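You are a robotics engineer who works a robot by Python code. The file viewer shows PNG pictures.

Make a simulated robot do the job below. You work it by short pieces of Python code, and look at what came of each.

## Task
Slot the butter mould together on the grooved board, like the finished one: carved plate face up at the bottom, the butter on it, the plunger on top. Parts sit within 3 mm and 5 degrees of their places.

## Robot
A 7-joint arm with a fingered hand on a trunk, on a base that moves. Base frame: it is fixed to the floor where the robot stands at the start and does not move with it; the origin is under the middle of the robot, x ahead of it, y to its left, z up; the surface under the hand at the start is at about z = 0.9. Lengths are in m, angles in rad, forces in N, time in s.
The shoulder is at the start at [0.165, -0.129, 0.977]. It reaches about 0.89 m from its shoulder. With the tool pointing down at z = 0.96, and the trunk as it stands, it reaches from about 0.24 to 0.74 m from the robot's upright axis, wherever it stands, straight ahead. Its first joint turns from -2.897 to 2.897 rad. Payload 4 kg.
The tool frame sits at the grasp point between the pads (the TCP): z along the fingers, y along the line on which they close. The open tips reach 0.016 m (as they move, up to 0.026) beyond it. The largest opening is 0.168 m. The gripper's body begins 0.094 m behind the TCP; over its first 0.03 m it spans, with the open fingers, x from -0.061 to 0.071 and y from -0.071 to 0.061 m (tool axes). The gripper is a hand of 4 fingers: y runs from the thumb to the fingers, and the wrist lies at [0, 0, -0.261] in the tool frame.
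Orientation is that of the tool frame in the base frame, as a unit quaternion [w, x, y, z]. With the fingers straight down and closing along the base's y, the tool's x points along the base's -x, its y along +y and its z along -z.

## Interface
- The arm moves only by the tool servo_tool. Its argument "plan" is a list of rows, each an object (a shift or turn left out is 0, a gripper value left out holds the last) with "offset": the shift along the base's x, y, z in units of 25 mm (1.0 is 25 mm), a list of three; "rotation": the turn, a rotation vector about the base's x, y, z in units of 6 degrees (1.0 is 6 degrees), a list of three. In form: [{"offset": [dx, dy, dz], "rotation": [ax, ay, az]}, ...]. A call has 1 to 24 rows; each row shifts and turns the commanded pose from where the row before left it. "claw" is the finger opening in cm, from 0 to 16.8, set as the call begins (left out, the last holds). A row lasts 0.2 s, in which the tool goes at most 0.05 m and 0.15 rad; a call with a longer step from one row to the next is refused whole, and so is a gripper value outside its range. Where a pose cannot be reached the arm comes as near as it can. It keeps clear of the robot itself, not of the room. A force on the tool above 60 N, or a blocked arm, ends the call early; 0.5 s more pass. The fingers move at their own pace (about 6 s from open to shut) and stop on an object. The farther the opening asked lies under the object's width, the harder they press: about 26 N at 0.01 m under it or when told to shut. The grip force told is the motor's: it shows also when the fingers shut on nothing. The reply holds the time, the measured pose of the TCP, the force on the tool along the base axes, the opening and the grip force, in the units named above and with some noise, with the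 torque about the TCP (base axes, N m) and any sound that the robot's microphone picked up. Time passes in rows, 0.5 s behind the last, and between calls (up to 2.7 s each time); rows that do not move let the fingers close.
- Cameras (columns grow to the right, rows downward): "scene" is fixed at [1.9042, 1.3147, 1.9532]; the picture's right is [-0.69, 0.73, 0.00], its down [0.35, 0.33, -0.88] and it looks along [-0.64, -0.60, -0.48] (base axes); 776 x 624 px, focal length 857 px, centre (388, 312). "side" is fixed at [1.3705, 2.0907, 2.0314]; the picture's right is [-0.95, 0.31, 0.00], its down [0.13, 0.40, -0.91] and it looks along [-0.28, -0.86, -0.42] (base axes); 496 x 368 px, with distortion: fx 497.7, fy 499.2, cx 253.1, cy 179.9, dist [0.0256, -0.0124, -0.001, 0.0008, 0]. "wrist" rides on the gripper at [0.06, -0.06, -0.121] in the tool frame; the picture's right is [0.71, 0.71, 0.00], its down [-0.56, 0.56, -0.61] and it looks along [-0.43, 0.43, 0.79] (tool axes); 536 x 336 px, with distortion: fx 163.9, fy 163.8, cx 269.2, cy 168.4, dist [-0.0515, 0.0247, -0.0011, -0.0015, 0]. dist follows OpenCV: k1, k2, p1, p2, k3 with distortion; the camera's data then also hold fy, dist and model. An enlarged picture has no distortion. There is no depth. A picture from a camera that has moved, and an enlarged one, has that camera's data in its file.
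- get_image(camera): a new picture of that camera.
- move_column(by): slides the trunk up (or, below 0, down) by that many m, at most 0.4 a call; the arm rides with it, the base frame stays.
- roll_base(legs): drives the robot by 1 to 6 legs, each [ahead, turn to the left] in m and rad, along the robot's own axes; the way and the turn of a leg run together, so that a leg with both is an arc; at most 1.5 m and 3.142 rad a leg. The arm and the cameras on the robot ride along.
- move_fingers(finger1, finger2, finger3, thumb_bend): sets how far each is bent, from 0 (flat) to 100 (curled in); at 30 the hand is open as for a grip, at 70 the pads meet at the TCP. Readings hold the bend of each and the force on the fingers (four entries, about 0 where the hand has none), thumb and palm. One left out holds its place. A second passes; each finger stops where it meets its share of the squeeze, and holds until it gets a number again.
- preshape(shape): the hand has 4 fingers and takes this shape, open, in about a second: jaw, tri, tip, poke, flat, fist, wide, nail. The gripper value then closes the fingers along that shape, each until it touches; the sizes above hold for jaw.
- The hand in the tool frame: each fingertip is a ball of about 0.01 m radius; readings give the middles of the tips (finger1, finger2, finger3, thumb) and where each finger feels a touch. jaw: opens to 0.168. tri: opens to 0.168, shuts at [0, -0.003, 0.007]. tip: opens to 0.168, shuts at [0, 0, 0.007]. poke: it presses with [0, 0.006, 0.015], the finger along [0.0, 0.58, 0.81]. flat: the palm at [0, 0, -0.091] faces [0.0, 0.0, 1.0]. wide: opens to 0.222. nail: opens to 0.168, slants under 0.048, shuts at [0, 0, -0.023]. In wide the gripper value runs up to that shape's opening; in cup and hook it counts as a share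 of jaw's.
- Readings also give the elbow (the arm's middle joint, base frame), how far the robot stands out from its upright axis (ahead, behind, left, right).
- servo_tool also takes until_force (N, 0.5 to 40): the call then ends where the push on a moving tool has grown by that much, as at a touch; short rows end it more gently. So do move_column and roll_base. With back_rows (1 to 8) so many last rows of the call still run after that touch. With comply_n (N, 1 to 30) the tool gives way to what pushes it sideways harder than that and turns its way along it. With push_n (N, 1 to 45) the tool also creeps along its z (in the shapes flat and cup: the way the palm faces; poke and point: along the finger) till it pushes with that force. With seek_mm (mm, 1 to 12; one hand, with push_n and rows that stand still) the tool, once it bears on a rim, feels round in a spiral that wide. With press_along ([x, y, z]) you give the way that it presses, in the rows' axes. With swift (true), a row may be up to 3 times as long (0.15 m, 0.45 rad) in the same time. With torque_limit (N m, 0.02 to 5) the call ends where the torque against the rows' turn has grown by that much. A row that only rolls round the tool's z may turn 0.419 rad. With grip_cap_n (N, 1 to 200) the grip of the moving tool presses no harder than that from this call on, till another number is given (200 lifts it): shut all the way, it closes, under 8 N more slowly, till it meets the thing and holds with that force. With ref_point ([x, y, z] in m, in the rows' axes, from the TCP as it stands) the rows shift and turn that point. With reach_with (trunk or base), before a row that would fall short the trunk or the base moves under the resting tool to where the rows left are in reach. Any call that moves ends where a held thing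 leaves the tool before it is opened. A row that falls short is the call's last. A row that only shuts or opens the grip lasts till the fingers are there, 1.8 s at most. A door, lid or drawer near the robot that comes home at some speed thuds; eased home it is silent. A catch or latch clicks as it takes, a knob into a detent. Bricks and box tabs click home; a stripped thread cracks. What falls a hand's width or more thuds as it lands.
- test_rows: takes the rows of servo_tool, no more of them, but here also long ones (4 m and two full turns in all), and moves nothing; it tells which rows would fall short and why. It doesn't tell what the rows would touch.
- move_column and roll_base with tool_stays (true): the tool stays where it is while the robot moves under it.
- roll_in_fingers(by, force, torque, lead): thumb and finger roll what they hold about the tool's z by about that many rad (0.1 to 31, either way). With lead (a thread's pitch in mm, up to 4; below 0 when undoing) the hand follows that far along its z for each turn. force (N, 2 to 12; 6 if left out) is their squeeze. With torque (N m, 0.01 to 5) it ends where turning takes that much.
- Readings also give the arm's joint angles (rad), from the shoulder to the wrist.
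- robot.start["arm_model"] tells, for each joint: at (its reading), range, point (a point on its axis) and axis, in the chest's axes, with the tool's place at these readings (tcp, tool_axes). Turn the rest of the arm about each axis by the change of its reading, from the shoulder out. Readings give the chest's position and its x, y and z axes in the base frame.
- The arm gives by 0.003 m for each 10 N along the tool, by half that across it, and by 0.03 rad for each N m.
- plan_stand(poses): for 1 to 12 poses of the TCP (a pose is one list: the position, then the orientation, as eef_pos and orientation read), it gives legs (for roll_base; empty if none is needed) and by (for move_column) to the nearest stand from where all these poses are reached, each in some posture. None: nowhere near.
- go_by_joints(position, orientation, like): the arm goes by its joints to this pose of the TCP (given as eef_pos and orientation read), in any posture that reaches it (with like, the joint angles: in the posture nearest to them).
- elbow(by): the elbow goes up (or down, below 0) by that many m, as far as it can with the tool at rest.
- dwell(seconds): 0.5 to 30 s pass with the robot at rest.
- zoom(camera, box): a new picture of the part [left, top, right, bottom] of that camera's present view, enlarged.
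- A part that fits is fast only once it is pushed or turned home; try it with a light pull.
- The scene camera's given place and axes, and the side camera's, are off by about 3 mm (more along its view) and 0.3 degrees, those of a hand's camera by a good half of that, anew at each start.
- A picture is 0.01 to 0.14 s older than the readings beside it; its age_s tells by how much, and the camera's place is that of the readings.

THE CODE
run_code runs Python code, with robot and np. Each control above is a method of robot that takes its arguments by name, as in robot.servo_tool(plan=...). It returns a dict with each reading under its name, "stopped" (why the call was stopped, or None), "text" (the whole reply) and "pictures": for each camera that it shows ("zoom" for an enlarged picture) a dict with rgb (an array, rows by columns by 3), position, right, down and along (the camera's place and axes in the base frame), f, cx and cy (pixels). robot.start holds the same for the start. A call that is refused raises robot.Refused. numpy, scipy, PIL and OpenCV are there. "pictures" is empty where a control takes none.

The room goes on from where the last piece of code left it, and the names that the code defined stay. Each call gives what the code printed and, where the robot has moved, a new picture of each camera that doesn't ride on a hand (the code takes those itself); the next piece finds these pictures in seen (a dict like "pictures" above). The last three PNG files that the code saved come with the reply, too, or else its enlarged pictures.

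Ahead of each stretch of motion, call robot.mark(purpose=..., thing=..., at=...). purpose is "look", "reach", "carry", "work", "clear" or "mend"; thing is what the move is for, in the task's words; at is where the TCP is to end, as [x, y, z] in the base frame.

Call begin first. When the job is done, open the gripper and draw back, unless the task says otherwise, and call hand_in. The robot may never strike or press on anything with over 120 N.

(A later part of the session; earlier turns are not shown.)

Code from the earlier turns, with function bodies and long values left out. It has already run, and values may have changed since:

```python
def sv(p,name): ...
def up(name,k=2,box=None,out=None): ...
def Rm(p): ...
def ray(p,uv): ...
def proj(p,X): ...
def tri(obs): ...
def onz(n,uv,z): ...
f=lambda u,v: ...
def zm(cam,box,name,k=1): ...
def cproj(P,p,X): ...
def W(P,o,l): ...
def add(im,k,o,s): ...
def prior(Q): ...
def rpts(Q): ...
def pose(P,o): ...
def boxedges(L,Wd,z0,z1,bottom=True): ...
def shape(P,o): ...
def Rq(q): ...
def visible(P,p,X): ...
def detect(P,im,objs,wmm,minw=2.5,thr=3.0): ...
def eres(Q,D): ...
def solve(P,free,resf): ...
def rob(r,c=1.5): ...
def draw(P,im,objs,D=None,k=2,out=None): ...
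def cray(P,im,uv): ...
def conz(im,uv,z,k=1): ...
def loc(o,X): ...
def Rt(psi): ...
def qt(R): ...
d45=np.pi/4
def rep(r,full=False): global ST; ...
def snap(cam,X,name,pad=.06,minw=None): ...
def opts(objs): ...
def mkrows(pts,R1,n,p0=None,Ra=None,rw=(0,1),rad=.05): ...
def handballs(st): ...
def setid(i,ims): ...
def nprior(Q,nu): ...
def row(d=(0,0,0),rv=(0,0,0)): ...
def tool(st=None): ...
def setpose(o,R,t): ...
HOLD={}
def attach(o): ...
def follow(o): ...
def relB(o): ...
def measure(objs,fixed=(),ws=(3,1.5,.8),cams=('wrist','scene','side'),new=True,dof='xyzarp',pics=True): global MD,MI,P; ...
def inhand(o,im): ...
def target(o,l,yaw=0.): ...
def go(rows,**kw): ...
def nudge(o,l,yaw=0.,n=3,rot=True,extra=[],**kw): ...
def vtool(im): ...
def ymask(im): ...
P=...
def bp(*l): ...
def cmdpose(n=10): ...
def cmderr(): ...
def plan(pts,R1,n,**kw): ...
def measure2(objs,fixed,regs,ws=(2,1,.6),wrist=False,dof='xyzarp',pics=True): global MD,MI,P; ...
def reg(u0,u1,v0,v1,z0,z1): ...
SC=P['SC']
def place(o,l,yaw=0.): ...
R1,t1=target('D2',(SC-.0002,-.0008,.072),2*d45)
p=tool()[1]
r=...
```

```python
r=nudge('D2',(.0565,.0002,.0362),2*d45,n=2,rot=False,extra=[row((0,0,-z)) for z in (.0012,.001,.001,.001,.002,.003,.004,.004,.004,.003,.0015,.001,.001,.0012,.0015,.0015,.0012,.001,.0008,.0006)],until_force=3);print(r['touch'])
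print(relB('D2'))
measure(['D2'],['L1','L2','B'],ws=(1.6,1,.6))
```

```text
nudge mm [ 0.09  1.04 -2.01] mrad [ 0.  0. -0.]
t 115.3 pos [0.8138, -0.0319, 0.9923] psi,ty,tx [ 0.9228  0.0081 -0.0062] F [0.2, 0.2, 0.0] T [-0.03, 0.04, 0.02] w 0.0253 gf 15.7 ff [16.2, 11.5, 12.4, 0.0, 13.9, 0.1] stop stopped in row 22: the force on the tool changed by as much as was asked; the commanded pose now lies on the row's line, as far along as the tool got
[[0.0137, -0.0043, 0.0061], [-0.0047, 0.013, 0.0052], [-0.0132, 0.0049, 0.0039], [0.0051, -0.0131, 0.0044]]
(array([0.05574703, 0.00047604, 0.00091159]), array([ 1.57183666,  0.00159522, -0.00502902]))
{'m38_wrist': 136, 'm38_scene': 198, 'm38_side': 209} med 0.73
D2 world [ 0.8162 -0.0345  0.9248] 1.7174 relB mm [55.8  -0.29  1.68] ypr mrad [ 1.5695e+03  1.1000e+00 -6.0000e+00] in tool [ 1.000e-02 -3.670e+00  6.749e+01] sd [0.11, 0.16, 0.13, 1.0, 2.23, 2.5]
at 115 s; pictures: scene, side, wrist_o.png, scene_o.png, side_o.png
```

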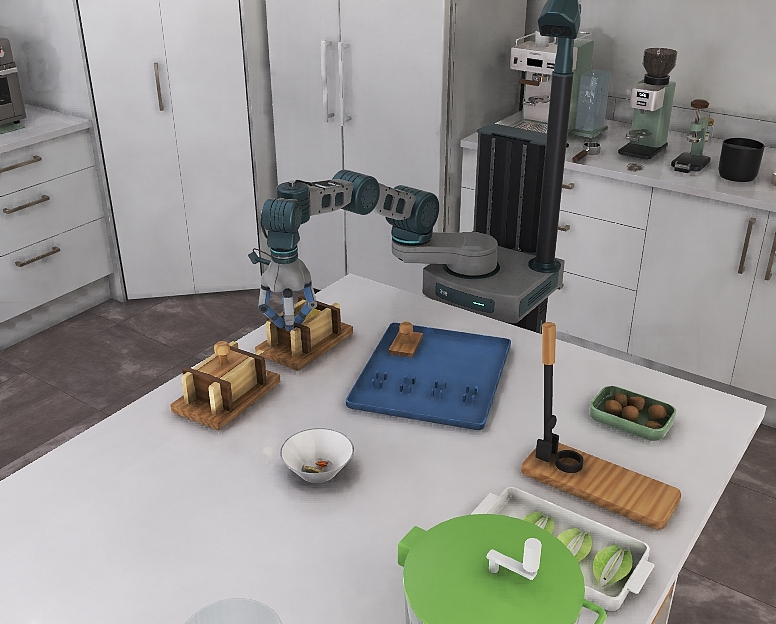

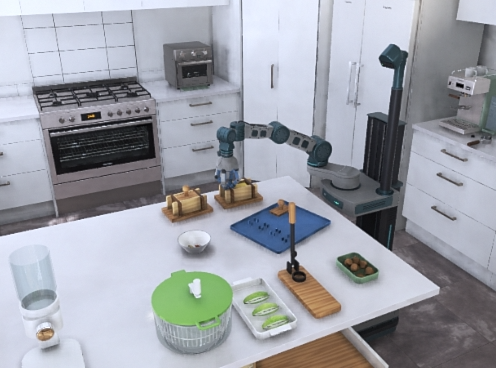

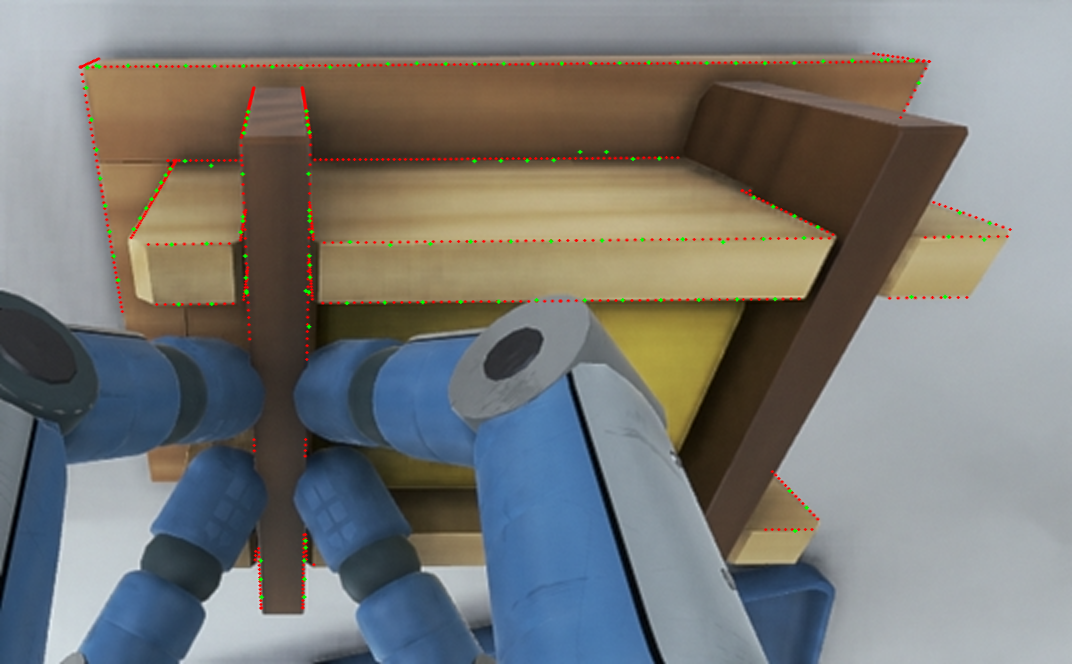

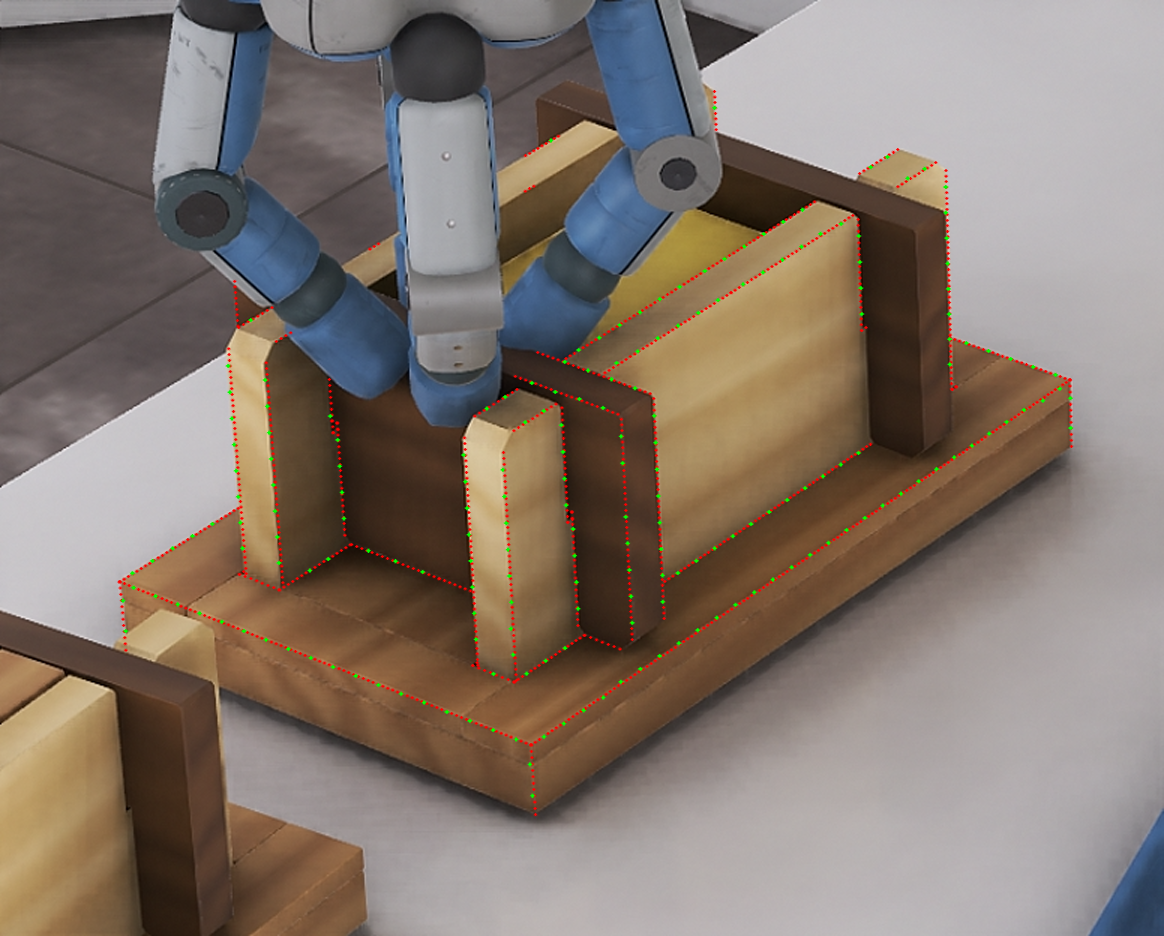

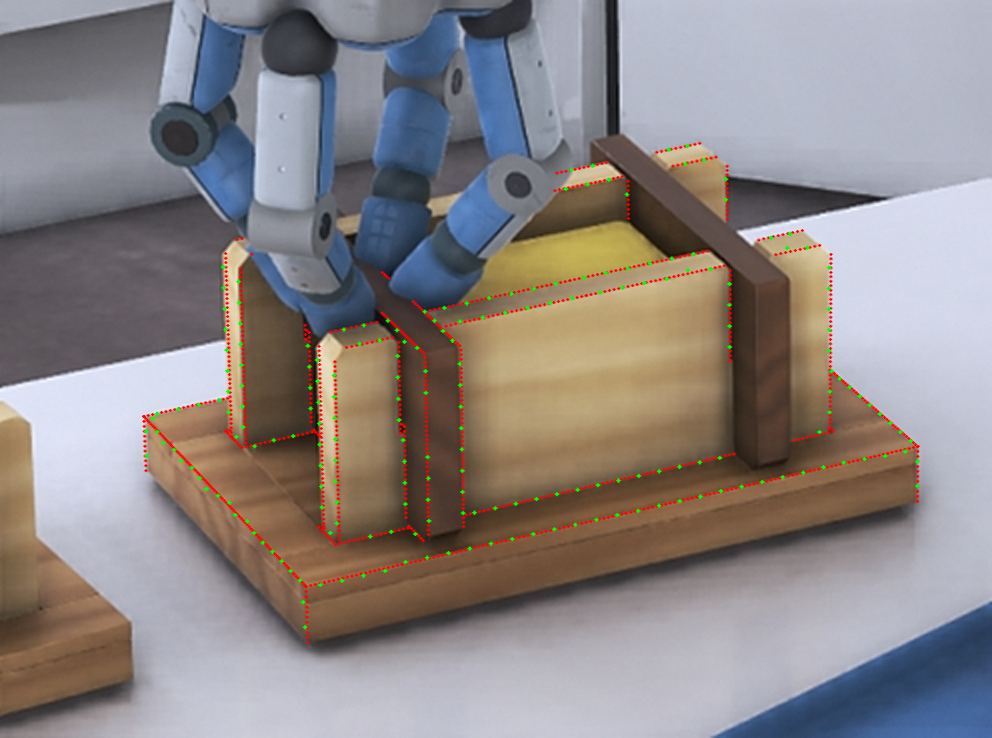

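```python
p=tool()[1]
robot.mark(purpose='clear',thing='second dark end of the butter mould',at=[p[0],p[1],p[2]+.02])
r=rep(robot.servo_tool(plan=[row((0,0,z)) for z in (.0005,.0006,.0006,.0015,.004,.007,.006)],claw=3.3))
place('D2',(.056,0,.0008),2*d45)
measure(['D2','D1','L1','L2','B'],ws=(1.2,.6),cams=('scene','side'),pics=False)
assert relB('D2')[0][2]<.002
p=tool()[1];t1=np.array([P['Px']-.0004,P['Py']-.0002,P['zf']+.052]);R1=Rt(P['Pa']+d45)
robot.mark(purpose='reach',thing='plunger',at=list(t1))
r=go(plan([[p[0]-.004,p[1]+.003,1.035],[t1[0],t1[1],1.025],t1],R1,16,rw=(0,.8),rad=[.02,.025]),claw=4.9)
print(t1,P['Pa']+d45,r['joint angles'])
measure(['P'],dof='xya')
```

```text
t 117.6 pos [0.8135, -0.0318, 1.0147] psi,ty,tx [ 0.9228  0.0063 -0.0054] F [0.6, 0.8, 0.6] T [-0.01, -0.02, -0.01] w 0.0332 gf 0.0 ff [0.1, 0.1, 0.1, 0.0, 0.0, 0.1] stop None
{'m39_scene': 249, 'm39_side': 270} med 0.34
D2 world [ 0.8163 -0.0343  0.924 ] 1.7214 relB mm [5.596e+01 2.000e-02 8.600e-01] ypr mrad [1574.6    1.7    3.2] in tool [-0.46 -3.94 90.71] sd [0.12, 0.16, 0.14, 1.32, 2.45, 1.99]
D1 world [ 0.7052 -0.0507  0.9239] -1.4255 relB mm [-5.644e+01  5.000e-02  8.000e-01] ypr mrad [-1.5722e+03  1.0000e-01 -2.9000e+00] in tool [79.73 74.81 91.54] sd [0.15, 0.17, 0.16, 1.95, 2.68, 2.39]
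L1 world [ 0.7664 -0.0787  0.918 ] 0.1467 relB mm [  0.05 -36.56  -5.16] ypr mrad [-0.1 -1.4 -1.2] in tool [65.01  9.11 97.27] sd [0.12, 0.29, 0.18, 2.46, 3.41, 1.69]
L2 world [ 0.7556 -0.0059  0.9178] 0.1503 relB mm [-0.   37.04 -5.35] ypr mrad [ 3.6 -3.3  1.8] in tool [13.49 61.67 97.14] sd [0.09, 0.17, 0.09, 0.63, 2.68, 0.99]
B world [ 0.761  -0.0425  0.9231] 0.1467 relB mm [0. 0. 0.] ypr mrad [0. 0. 0.] in tool [39.48 35.24 91.95] sd [0.05, 0.04, 0.66]
max step 0.030 m 0.029 rad
t 121.3 pos [0.6065, 0.1422, 0.9584] psi,ty,tx [ 1.257  -0.0019 -0.006 ] F [-0.1, 0.9, 0.1] T [-0.02, 0.0, 0.02] w 0.0497 gf 0.0 ff [0.0, 0.0, 0.0, 0.0, 0.0, 0.1] stop None
[0.60528815 0.14238733 0.95806651] 1.258325644189425 [1.848, -2.208, 1.107, 0.457, -0.78, 1.58, -1.553]
{'m40_wrist': 33, 'm40_scene': 56, 'm40_side': 51} med 0.63
P world [0.6057 0.1427 0.9061] 0.4728 relB mm [-126.53  205.94  -17.06] ypr mrad [326.1   0.    0. ] in tool [-0.53  1.1  52.33] sd [0.06, 0.04, 1.01]
at 121 s; pictures: scene, side, wrist_o.png, scene_o.png, side_o.png
```

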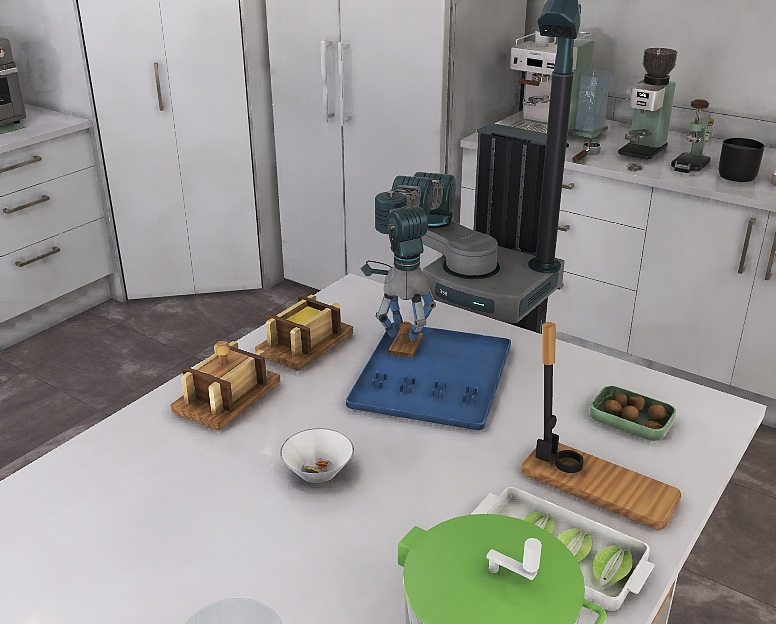

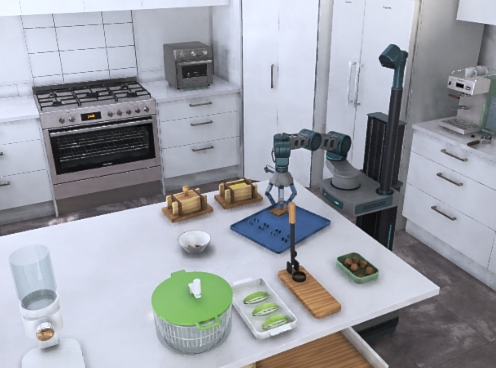

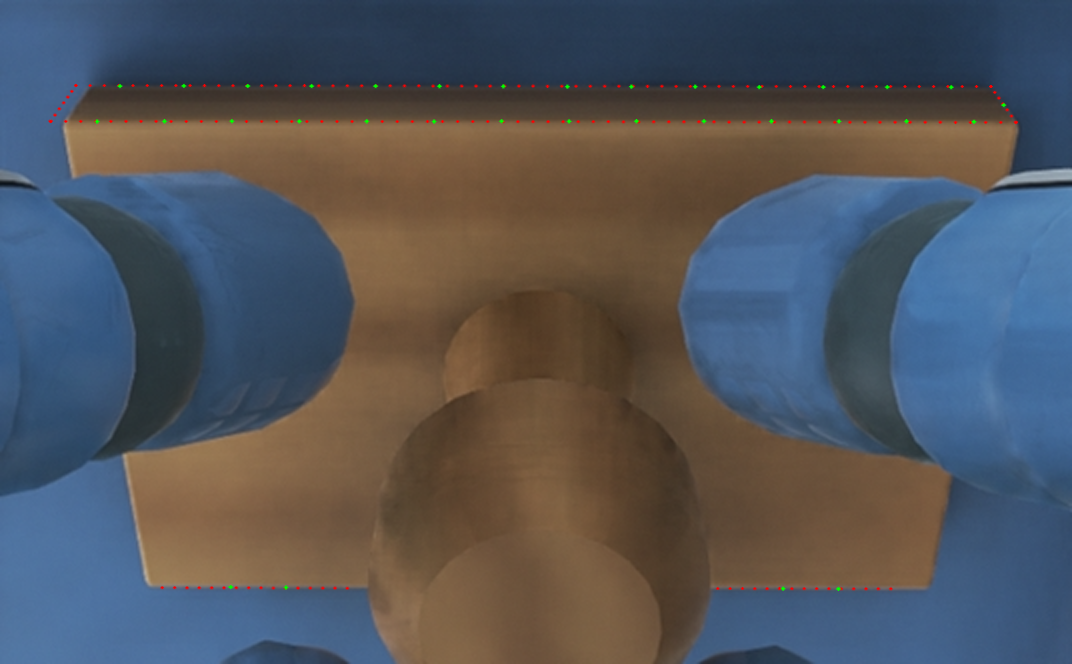

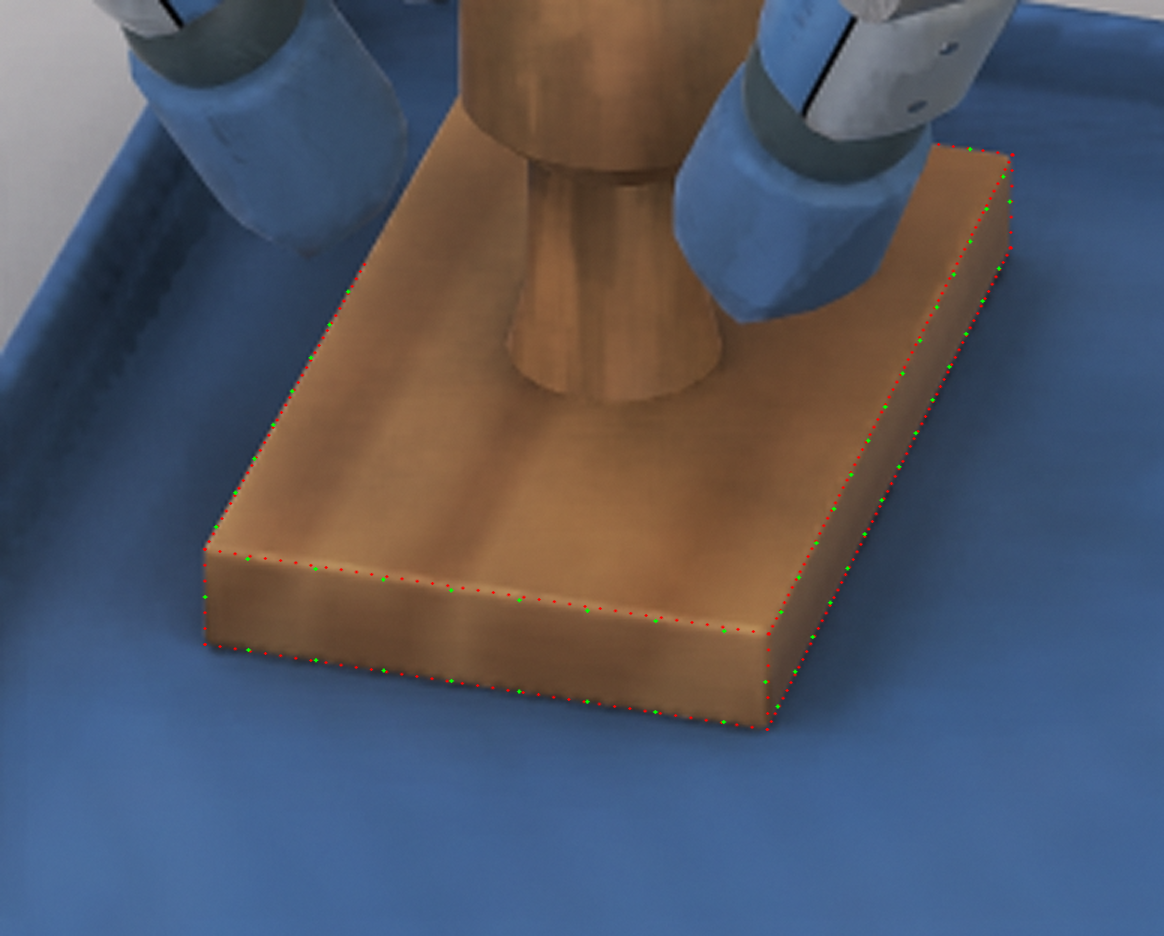

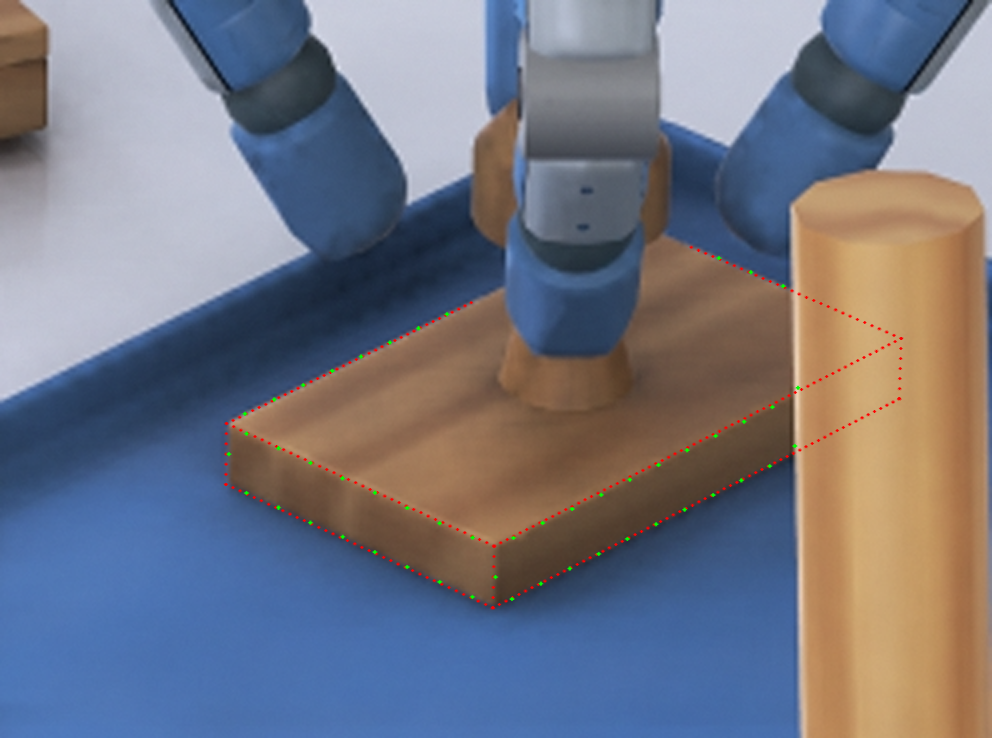

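```python
r=rep(robot.servo_tool(plan=[row((-.0016,-.0005,0))]+[row()]*4,claw=2.0,grip_cap_n=14));print(r['touch'])
assert np.array(r['finger forces'])[[0,1,2,4]].min()>4
measure(['P'],pics=False);attach('P')
R1,t1=target('P',(-.0002,.0002,.072));p=tool()[1];print(t1)
robot.mark(purpose='carry',thing='plunger',at=list(target('P',(0,0,.0545))[1]))
r=go(plan([[p[0],p[1],1.07],[t1[0],t1[1],1.07],t1],R1,18,rw=(.15,.85),rad=[.05,.015]));print(r['joint angles'])
follow('P');measure(['P'],['L1','L2','D1','D2'],ws=(3,1.5,.8))
```

```text
t 122.7 pos [0.603, 0.143, 0.9589] psi,ty,tx [ 1.257  -0.0019 -0.006 ] F [0.1, -0.9, -0.2] T [0.03, -0.08, 0.0] w 0.0284 gf 11.2 ff [8.8, 9.9, 9.6, 0.0, 10.3, 0.1] stop None
[[0.0163, -0.0006, 0.0063], [0.0003, 0.016, 0.0065], [-0.0161, -0.0012, 0.0059], [-0.0001, -0.0152, 0.0055]]
{'m41_wrist': 32, 'm41_scene': 57, 'm41_side': 49} med 0.62
P world [0.6044 0.1418 0.9063] 0.4711 relB mm [-127.99  205.17  -16.78] ypr mrad [324.4  11.8 -10.7] in tool [ 0.48 -1.5  52.56] sd [0.11, 0.1, 0.09, 1.09, 1.45, 1.48]
[ 0.75932365 -0.04135694  1.04768716]
max step 0.027 m 0.036 rad
t 126.8 pos [0.7585, -0.0425, 1.0481] psi,ty,tx [ 0.9381 -0.0089  0.0135] F [0.2, 0.0, -1.3] T [0.0, -0.01, 0.02] w 0.0284 gf 13.7 ff [11.6, 12.7, 12.2, 0.0, 12.9, 0.1] stop None
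[1.136, -1.079, 0.698, 0.878, -0.569, 1.552, -1.861]
{'m42_wrist': 155, 'm42_scene': 240, 'm42_side': 240} med 0.63
P world [ 0.7576 -0.044   0.9942] 0.1564 relB mm [-3.54 -1.03 71.04] ypr mrad [ 9.7 -2.8 12.5] in tool [ 2.61 -0.26 53.89] sd [0.1, 0.07, 0.05, 1.58, 1.64, 1.22]
at 127 s; pictures: scene, side, wrist_o.png, scene_o.png, side_o.png
```

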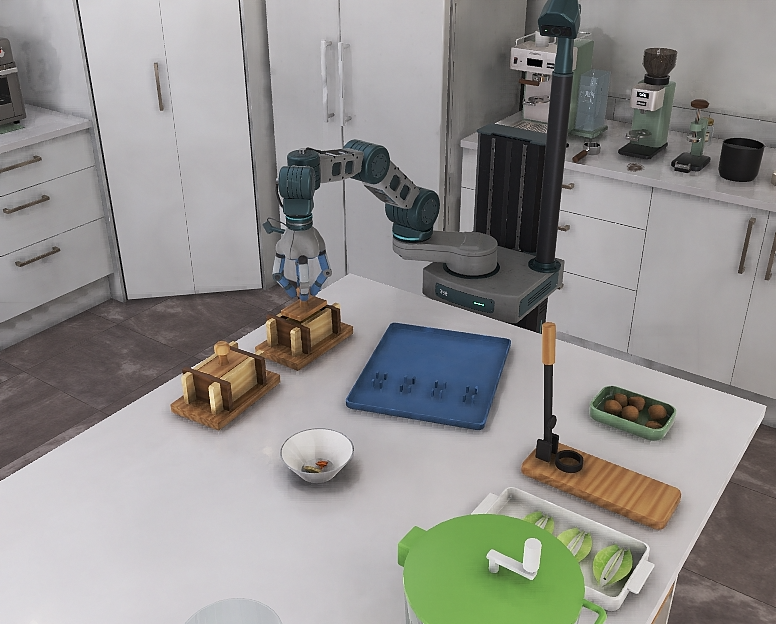

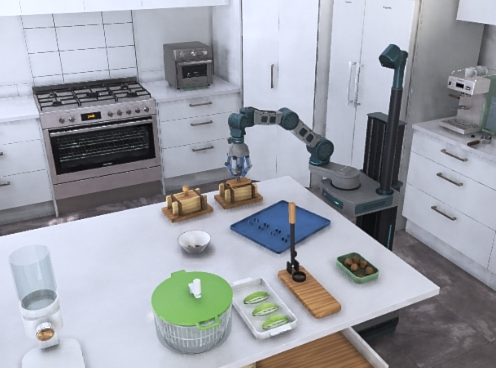

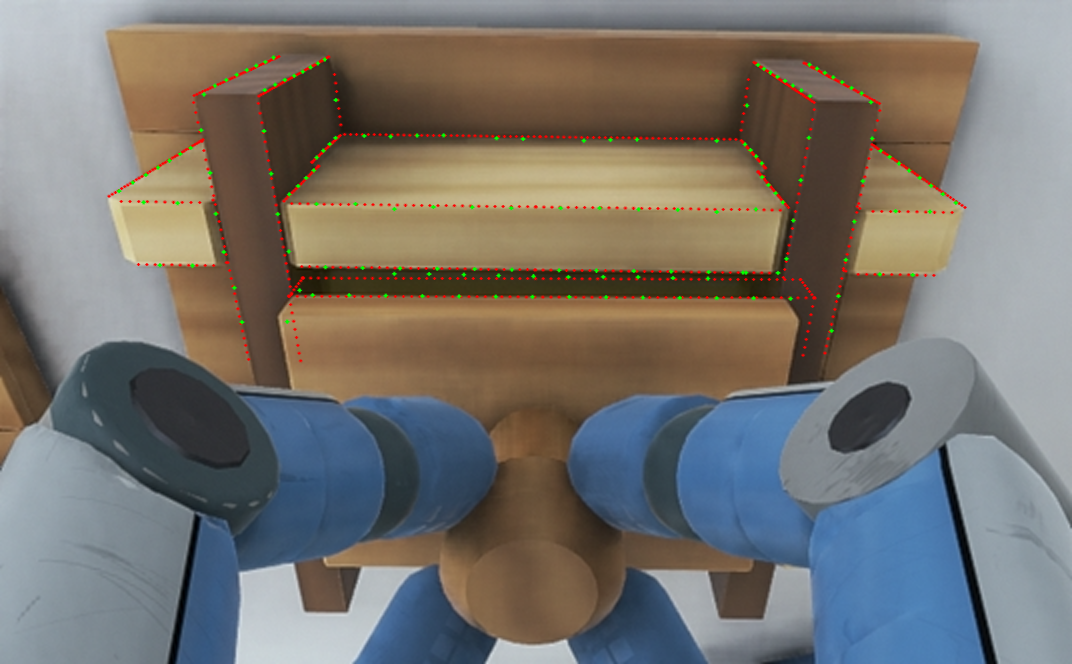

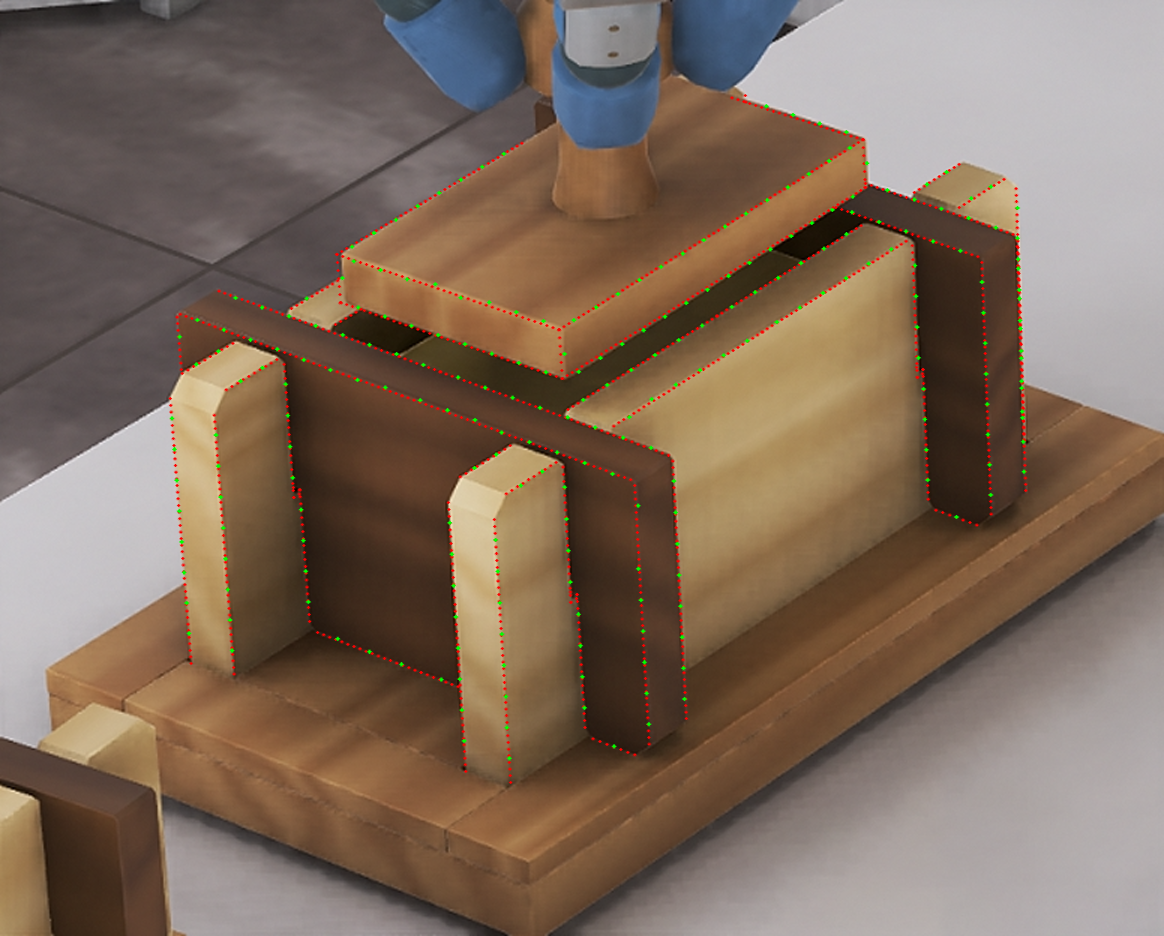

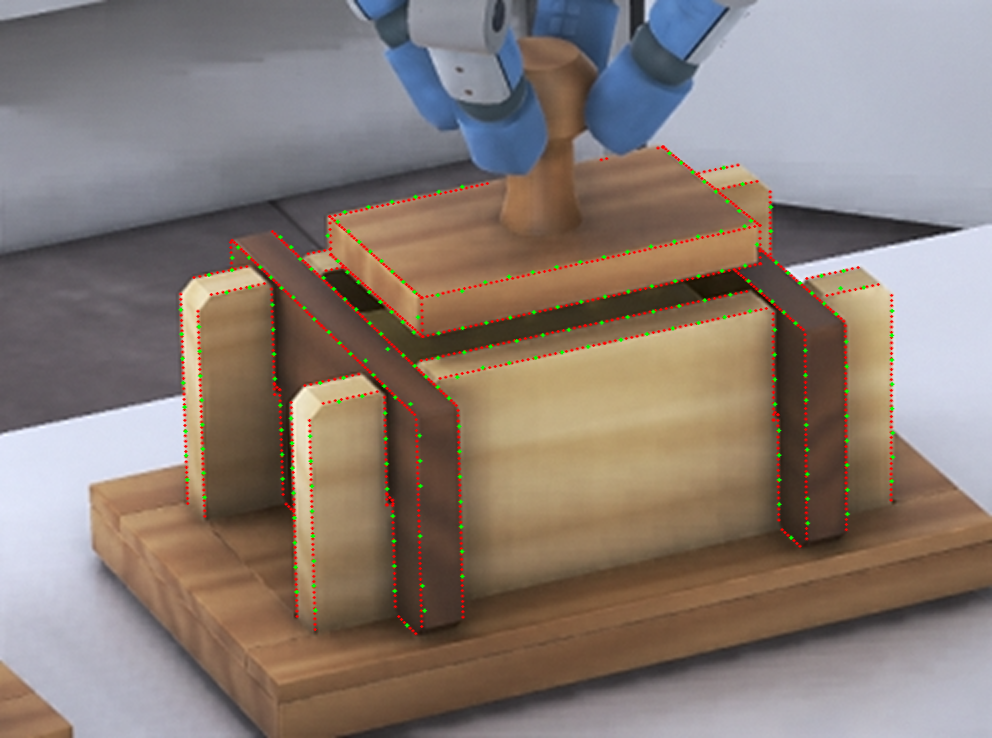

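```python
place('P',(-.001,.002,.073))
measure(['P'],['L1','L2','D1','D2'],ws=(1.5,1,.6),new=False,pics=False)
measure2(['P'],['L1','L2','D1','D2'],[reg(-.065,.065,-.045,.045,.06,.085)],ws=(1,.6),wrist=True)
```

```text
{'m42_wrist': 159, 'm42_scene': 240, 'm42_side': 241} med 0.57
P world [ 0.7595 -0.0408  0.9963] 0.1571 relB mm [-1.26  1.86 73.13] ypr mrad [10.4 -0.1  8.1] in tool [-1.09  0.15 51.86] sd [0.07, 0.06, 0.04, 1.26, 1.46, 0.95]
{'m43_scene0': 189, 'm43_side0': 197, 'm43_wrist': 73} med 0.73
P world [ 0.7594 -0.0408  0.9963] 0.157 relB mm [-1.32  1.9  73.17] ypr mrad [10.3 -0.8 11.3] in tool [-1.07  0.23 51.83] sd [0.06, 0.06, 0.04, 1.22, 1.26, 0.85]
at 127 s; pictures: scene0_o.png, side0_o.png, wrist_o.png
```

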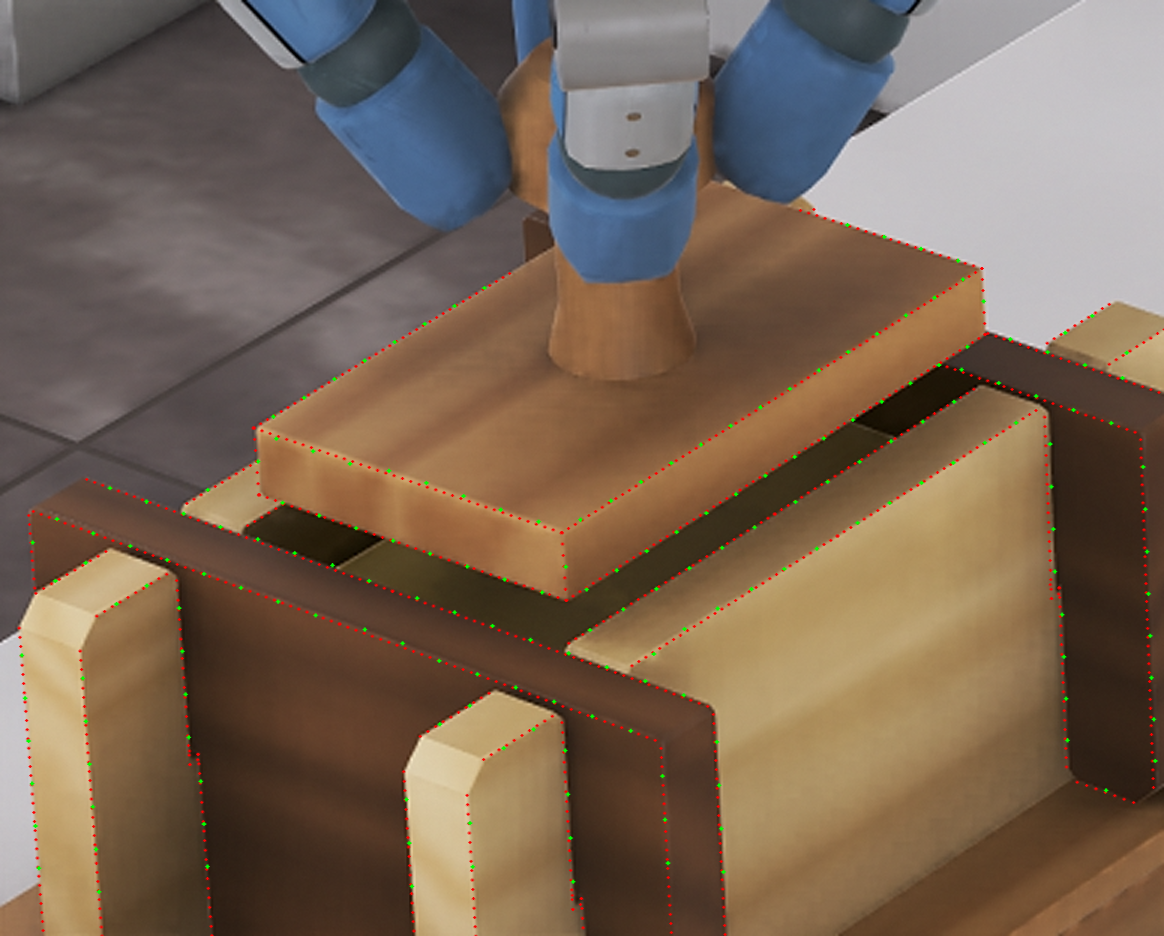

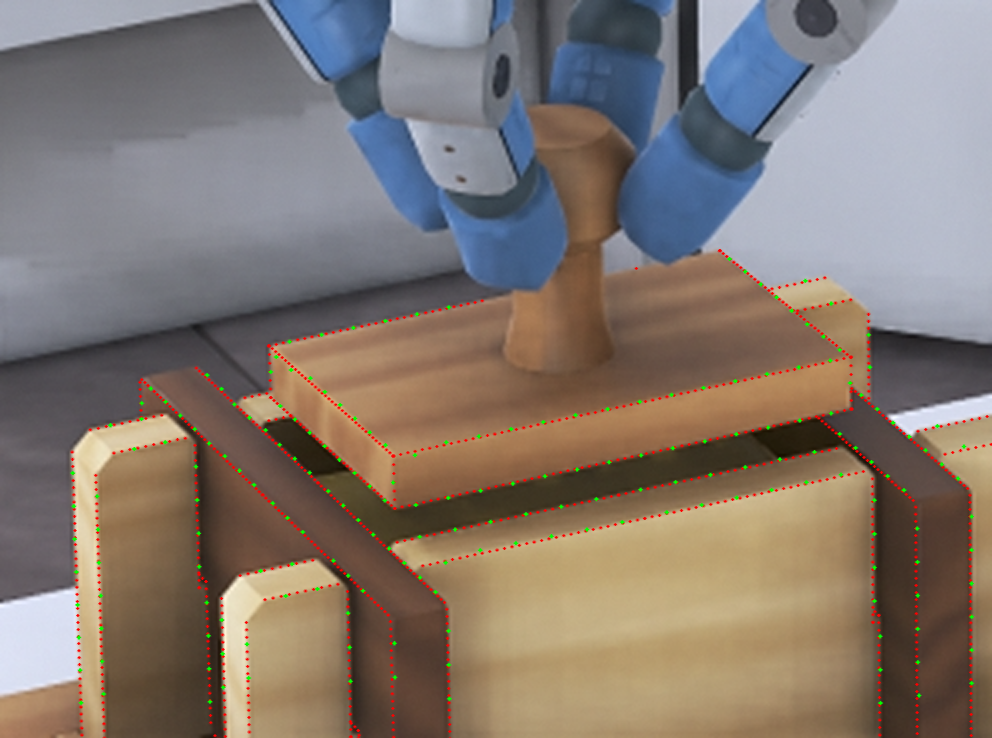

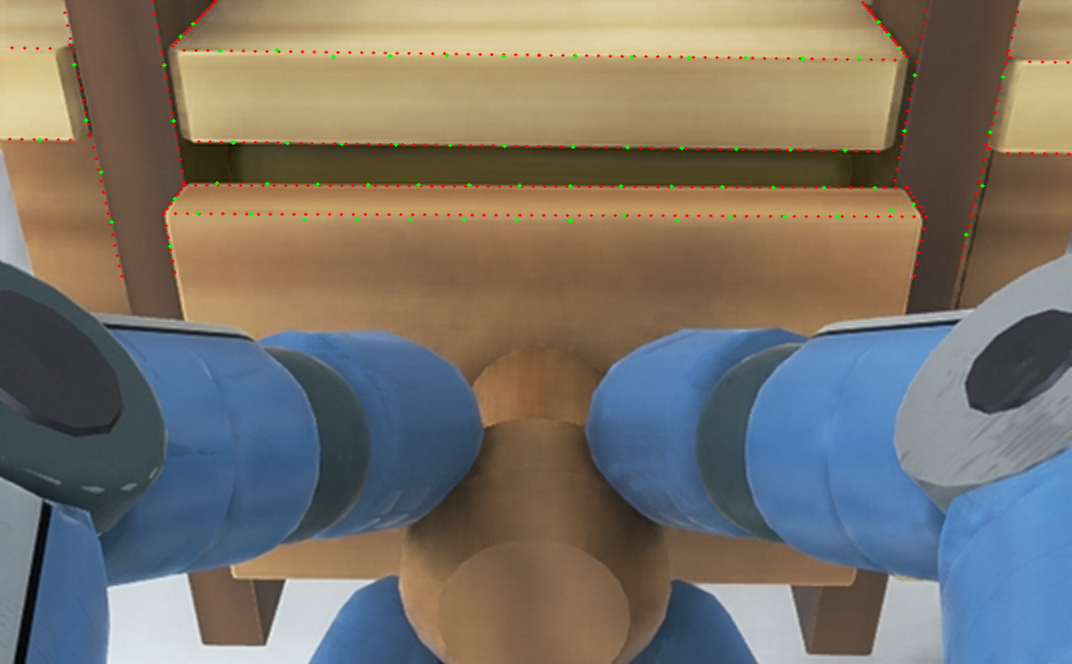

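```python
r=nudge('P',(-.0002,.0002,.0695),.002,n=3,extra=[row((0,0,-z)) for z in (.001,.001,.001,.001,.001,.0015,.002,.002,.0015,.001,.001,.0007,.0007,.0006,.0006,.0005)],until_force=3);print(r['touch'],relB('P'))
measure2(['P'],['L1','L2','D1','D2'],[reg(-.065,.065,-.045,.045,.06,.085)],ws=(1,.6),wrist=True)
```

```text
nudge mm [ 1.3  -0.93 -3.65] mrad [-11.3  -0.9  -8.3]
t 129.2 pos [0.7591, -0.0431, 1.041] psi,ty,tx [ 0.9291 -0.0125 -0.0027] F [-0.6, 0.4, 1.0] T [0.0, -0.05, 0.01] w 0.0285 gf 14.1 ff [12.2, 13.2, 14.7, 0.1, 14.8, 0.1] stop stopped in row 10: the force on the tool changed by as much as was asked; the commanded pose now lies on the row's line, as far along as the tool got
[[0.016, -0.0001, 0.0055], [0.0002, 0.0161, 0.0063], [-0.0147, 0.0008, 0.0058], [-0.0003, -0.0148, 0.006]] (array([-0.00074501,  0.00036193,  0.06604927]), array([ 0.00128822, -0.00195228, -0.00513508]))
{'m44_scene0': 188, 'm44_side0': 205, 'm44_wrist': 72} med 0.92
P world [ 0.7611 -0.0431  0.988 ] 0.1554 relB mm [-2.000e-02 -5.600e-01  6.488e+01] ypr mrad [  8.7 -20.8 -10.3] in tool [-0.92 -0.93 53.01] sd [0.08, 0.06, 0.05, 1.41, 1.4, 1.04]
at 129 s; pictures: scene, side, scene0_o.png, side0_o.png, wrist_o.png
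```

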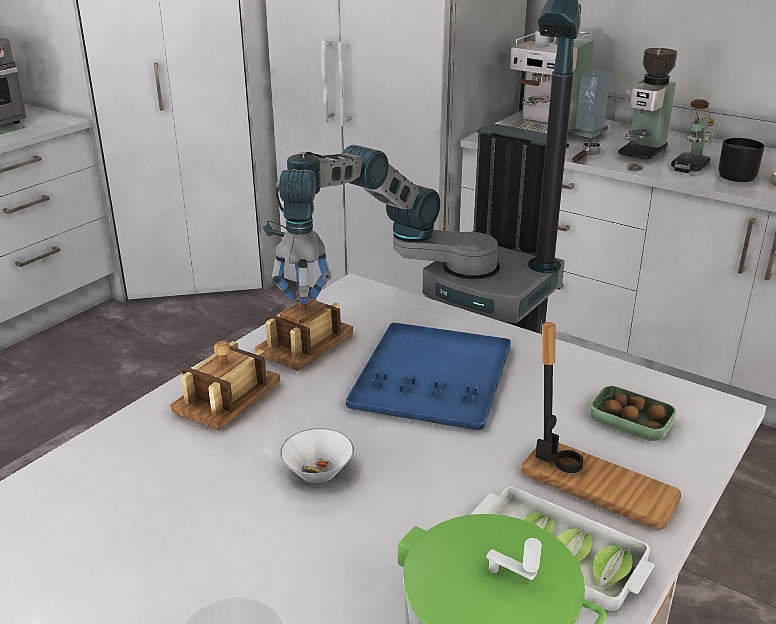

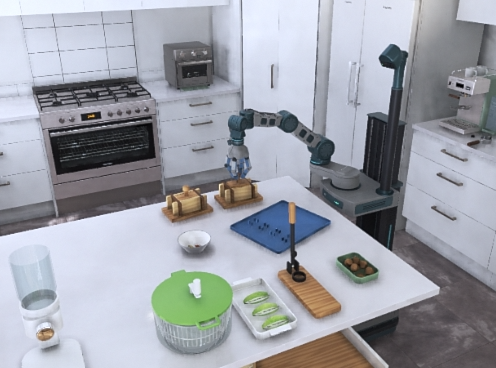

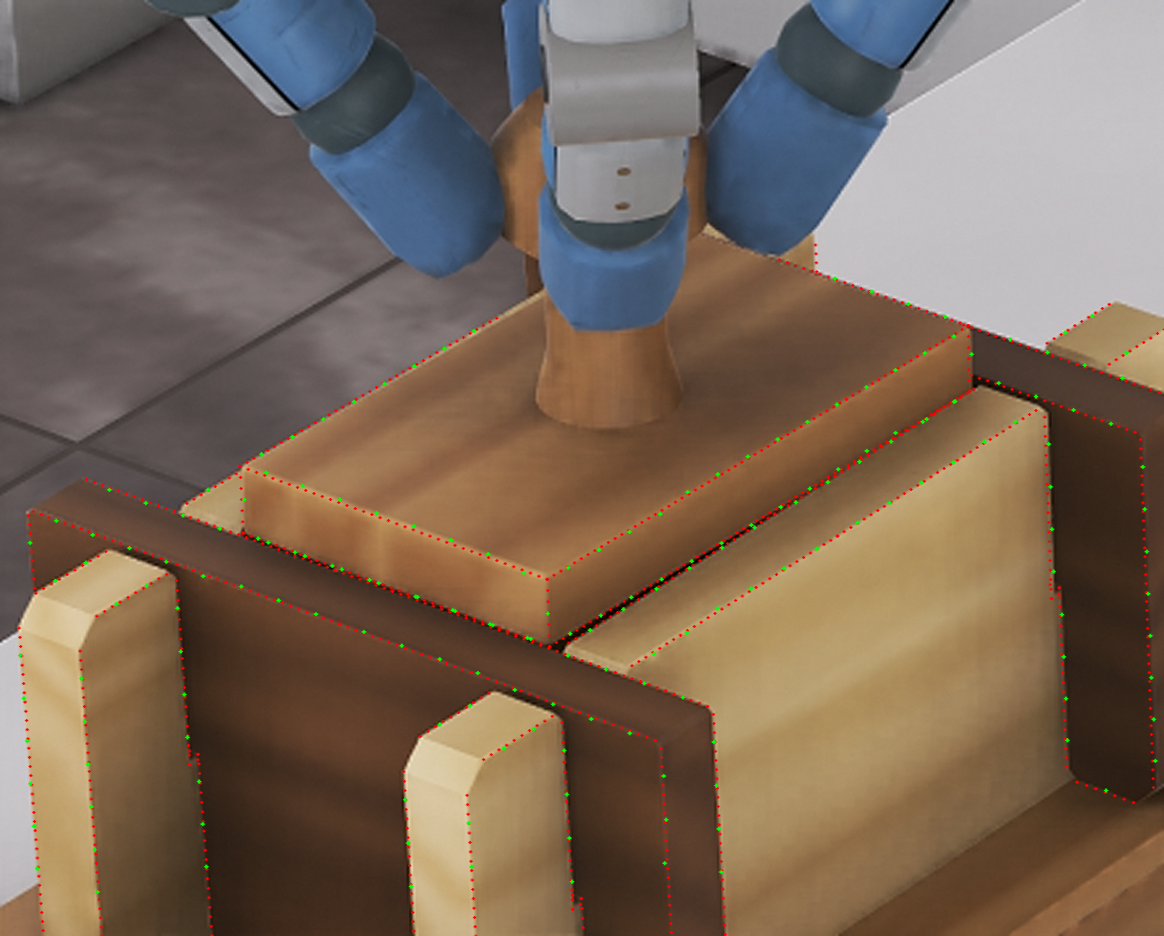

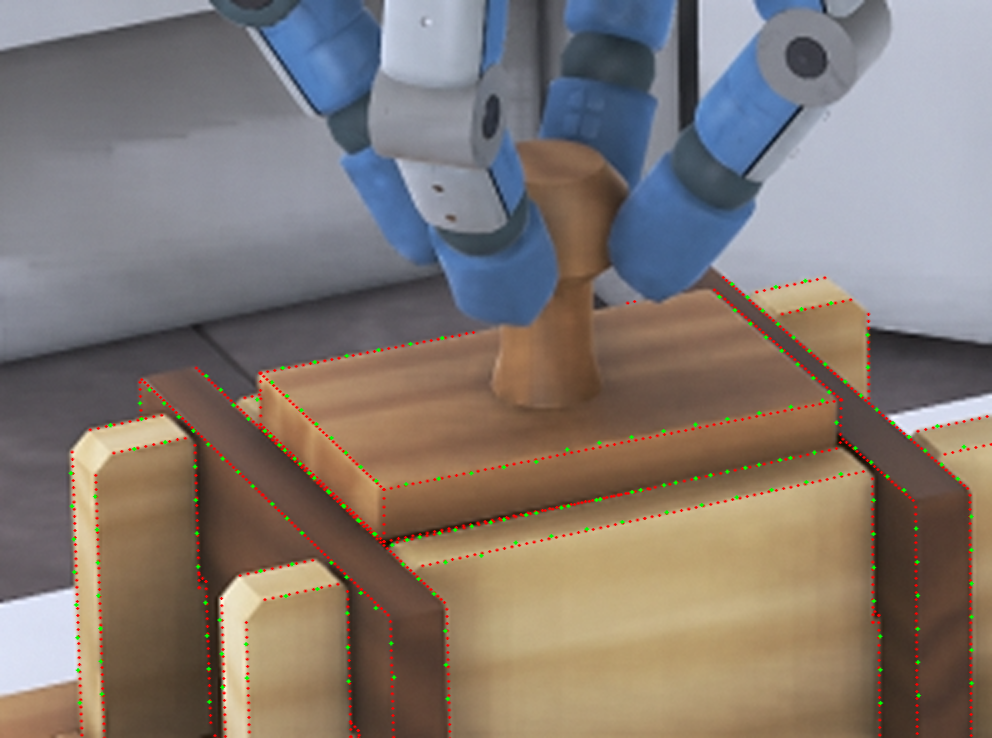

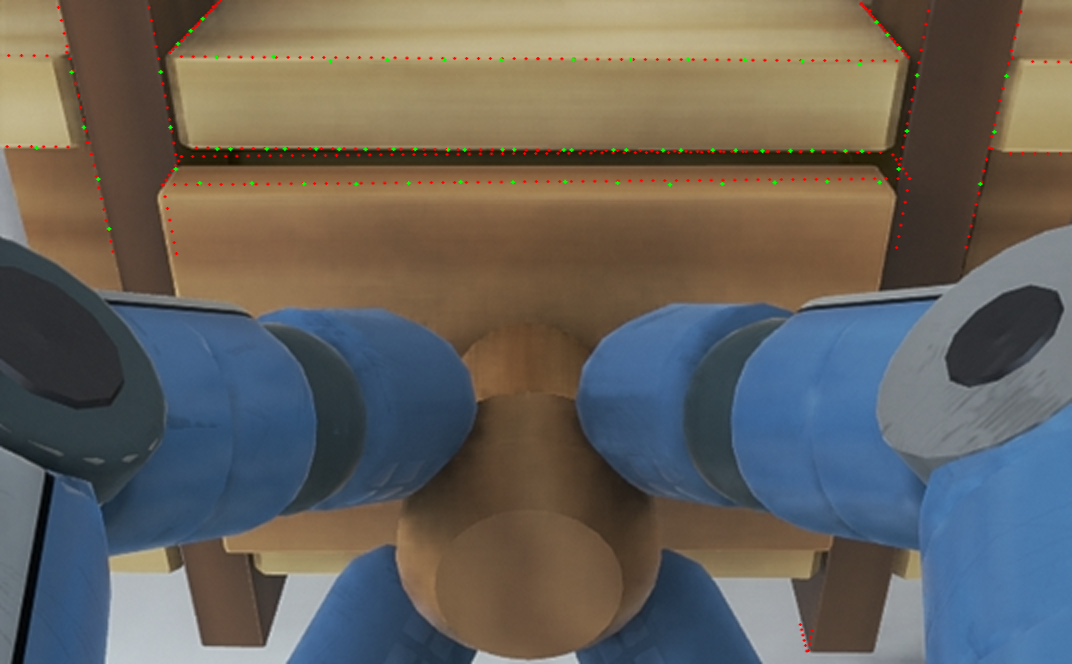

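```python
place('P',(.0014,.0006,.066),.002)
measure(['P','D2'],['L1','L2','D1'],ws=(.8,.5),new=False,pics=False)
for n in MI:draw(P,n,['P','D2','D1','L1'],MD,1.5 if 'scene' in n else 2,out=n.split('_')[1]+'_o.png')
cmderr();
```

```text
{'m44_scene0': 190, 'm44_side0': 202, 'm44_wrist': 73} med 0.85
P world [ 0.7622 -0.0415  0.989 ] 0.1496 relB mm [ 1.38  0.81 65.84] ypr mrad [  2.8 -16.2  -6.5] in tool [-2.89 -0.94 52.06] sd [0.06, 0.05, 0.04, 1.19, 1.38, 0.86]
D2 world [ 0.8164 -0.0343  0.9241] 1.7217 relB mm [5.597e+01 2.000e-02 1.000e+00] ypr mrad [1.575e+03 1.500e+00 7.400e+00] in tool [-40.7  -39.23 117.55] sd [0.18, 0.21, 0.1, 1.35, 3.18, 1.6]
meas-cmd mm [-1.3 -0.7  0.5] mrad [ 0.4 -1.   0.2]
at 129 s; pictures: scene, side, scene0_o.png, side0_o.png, wrist_o.png
```

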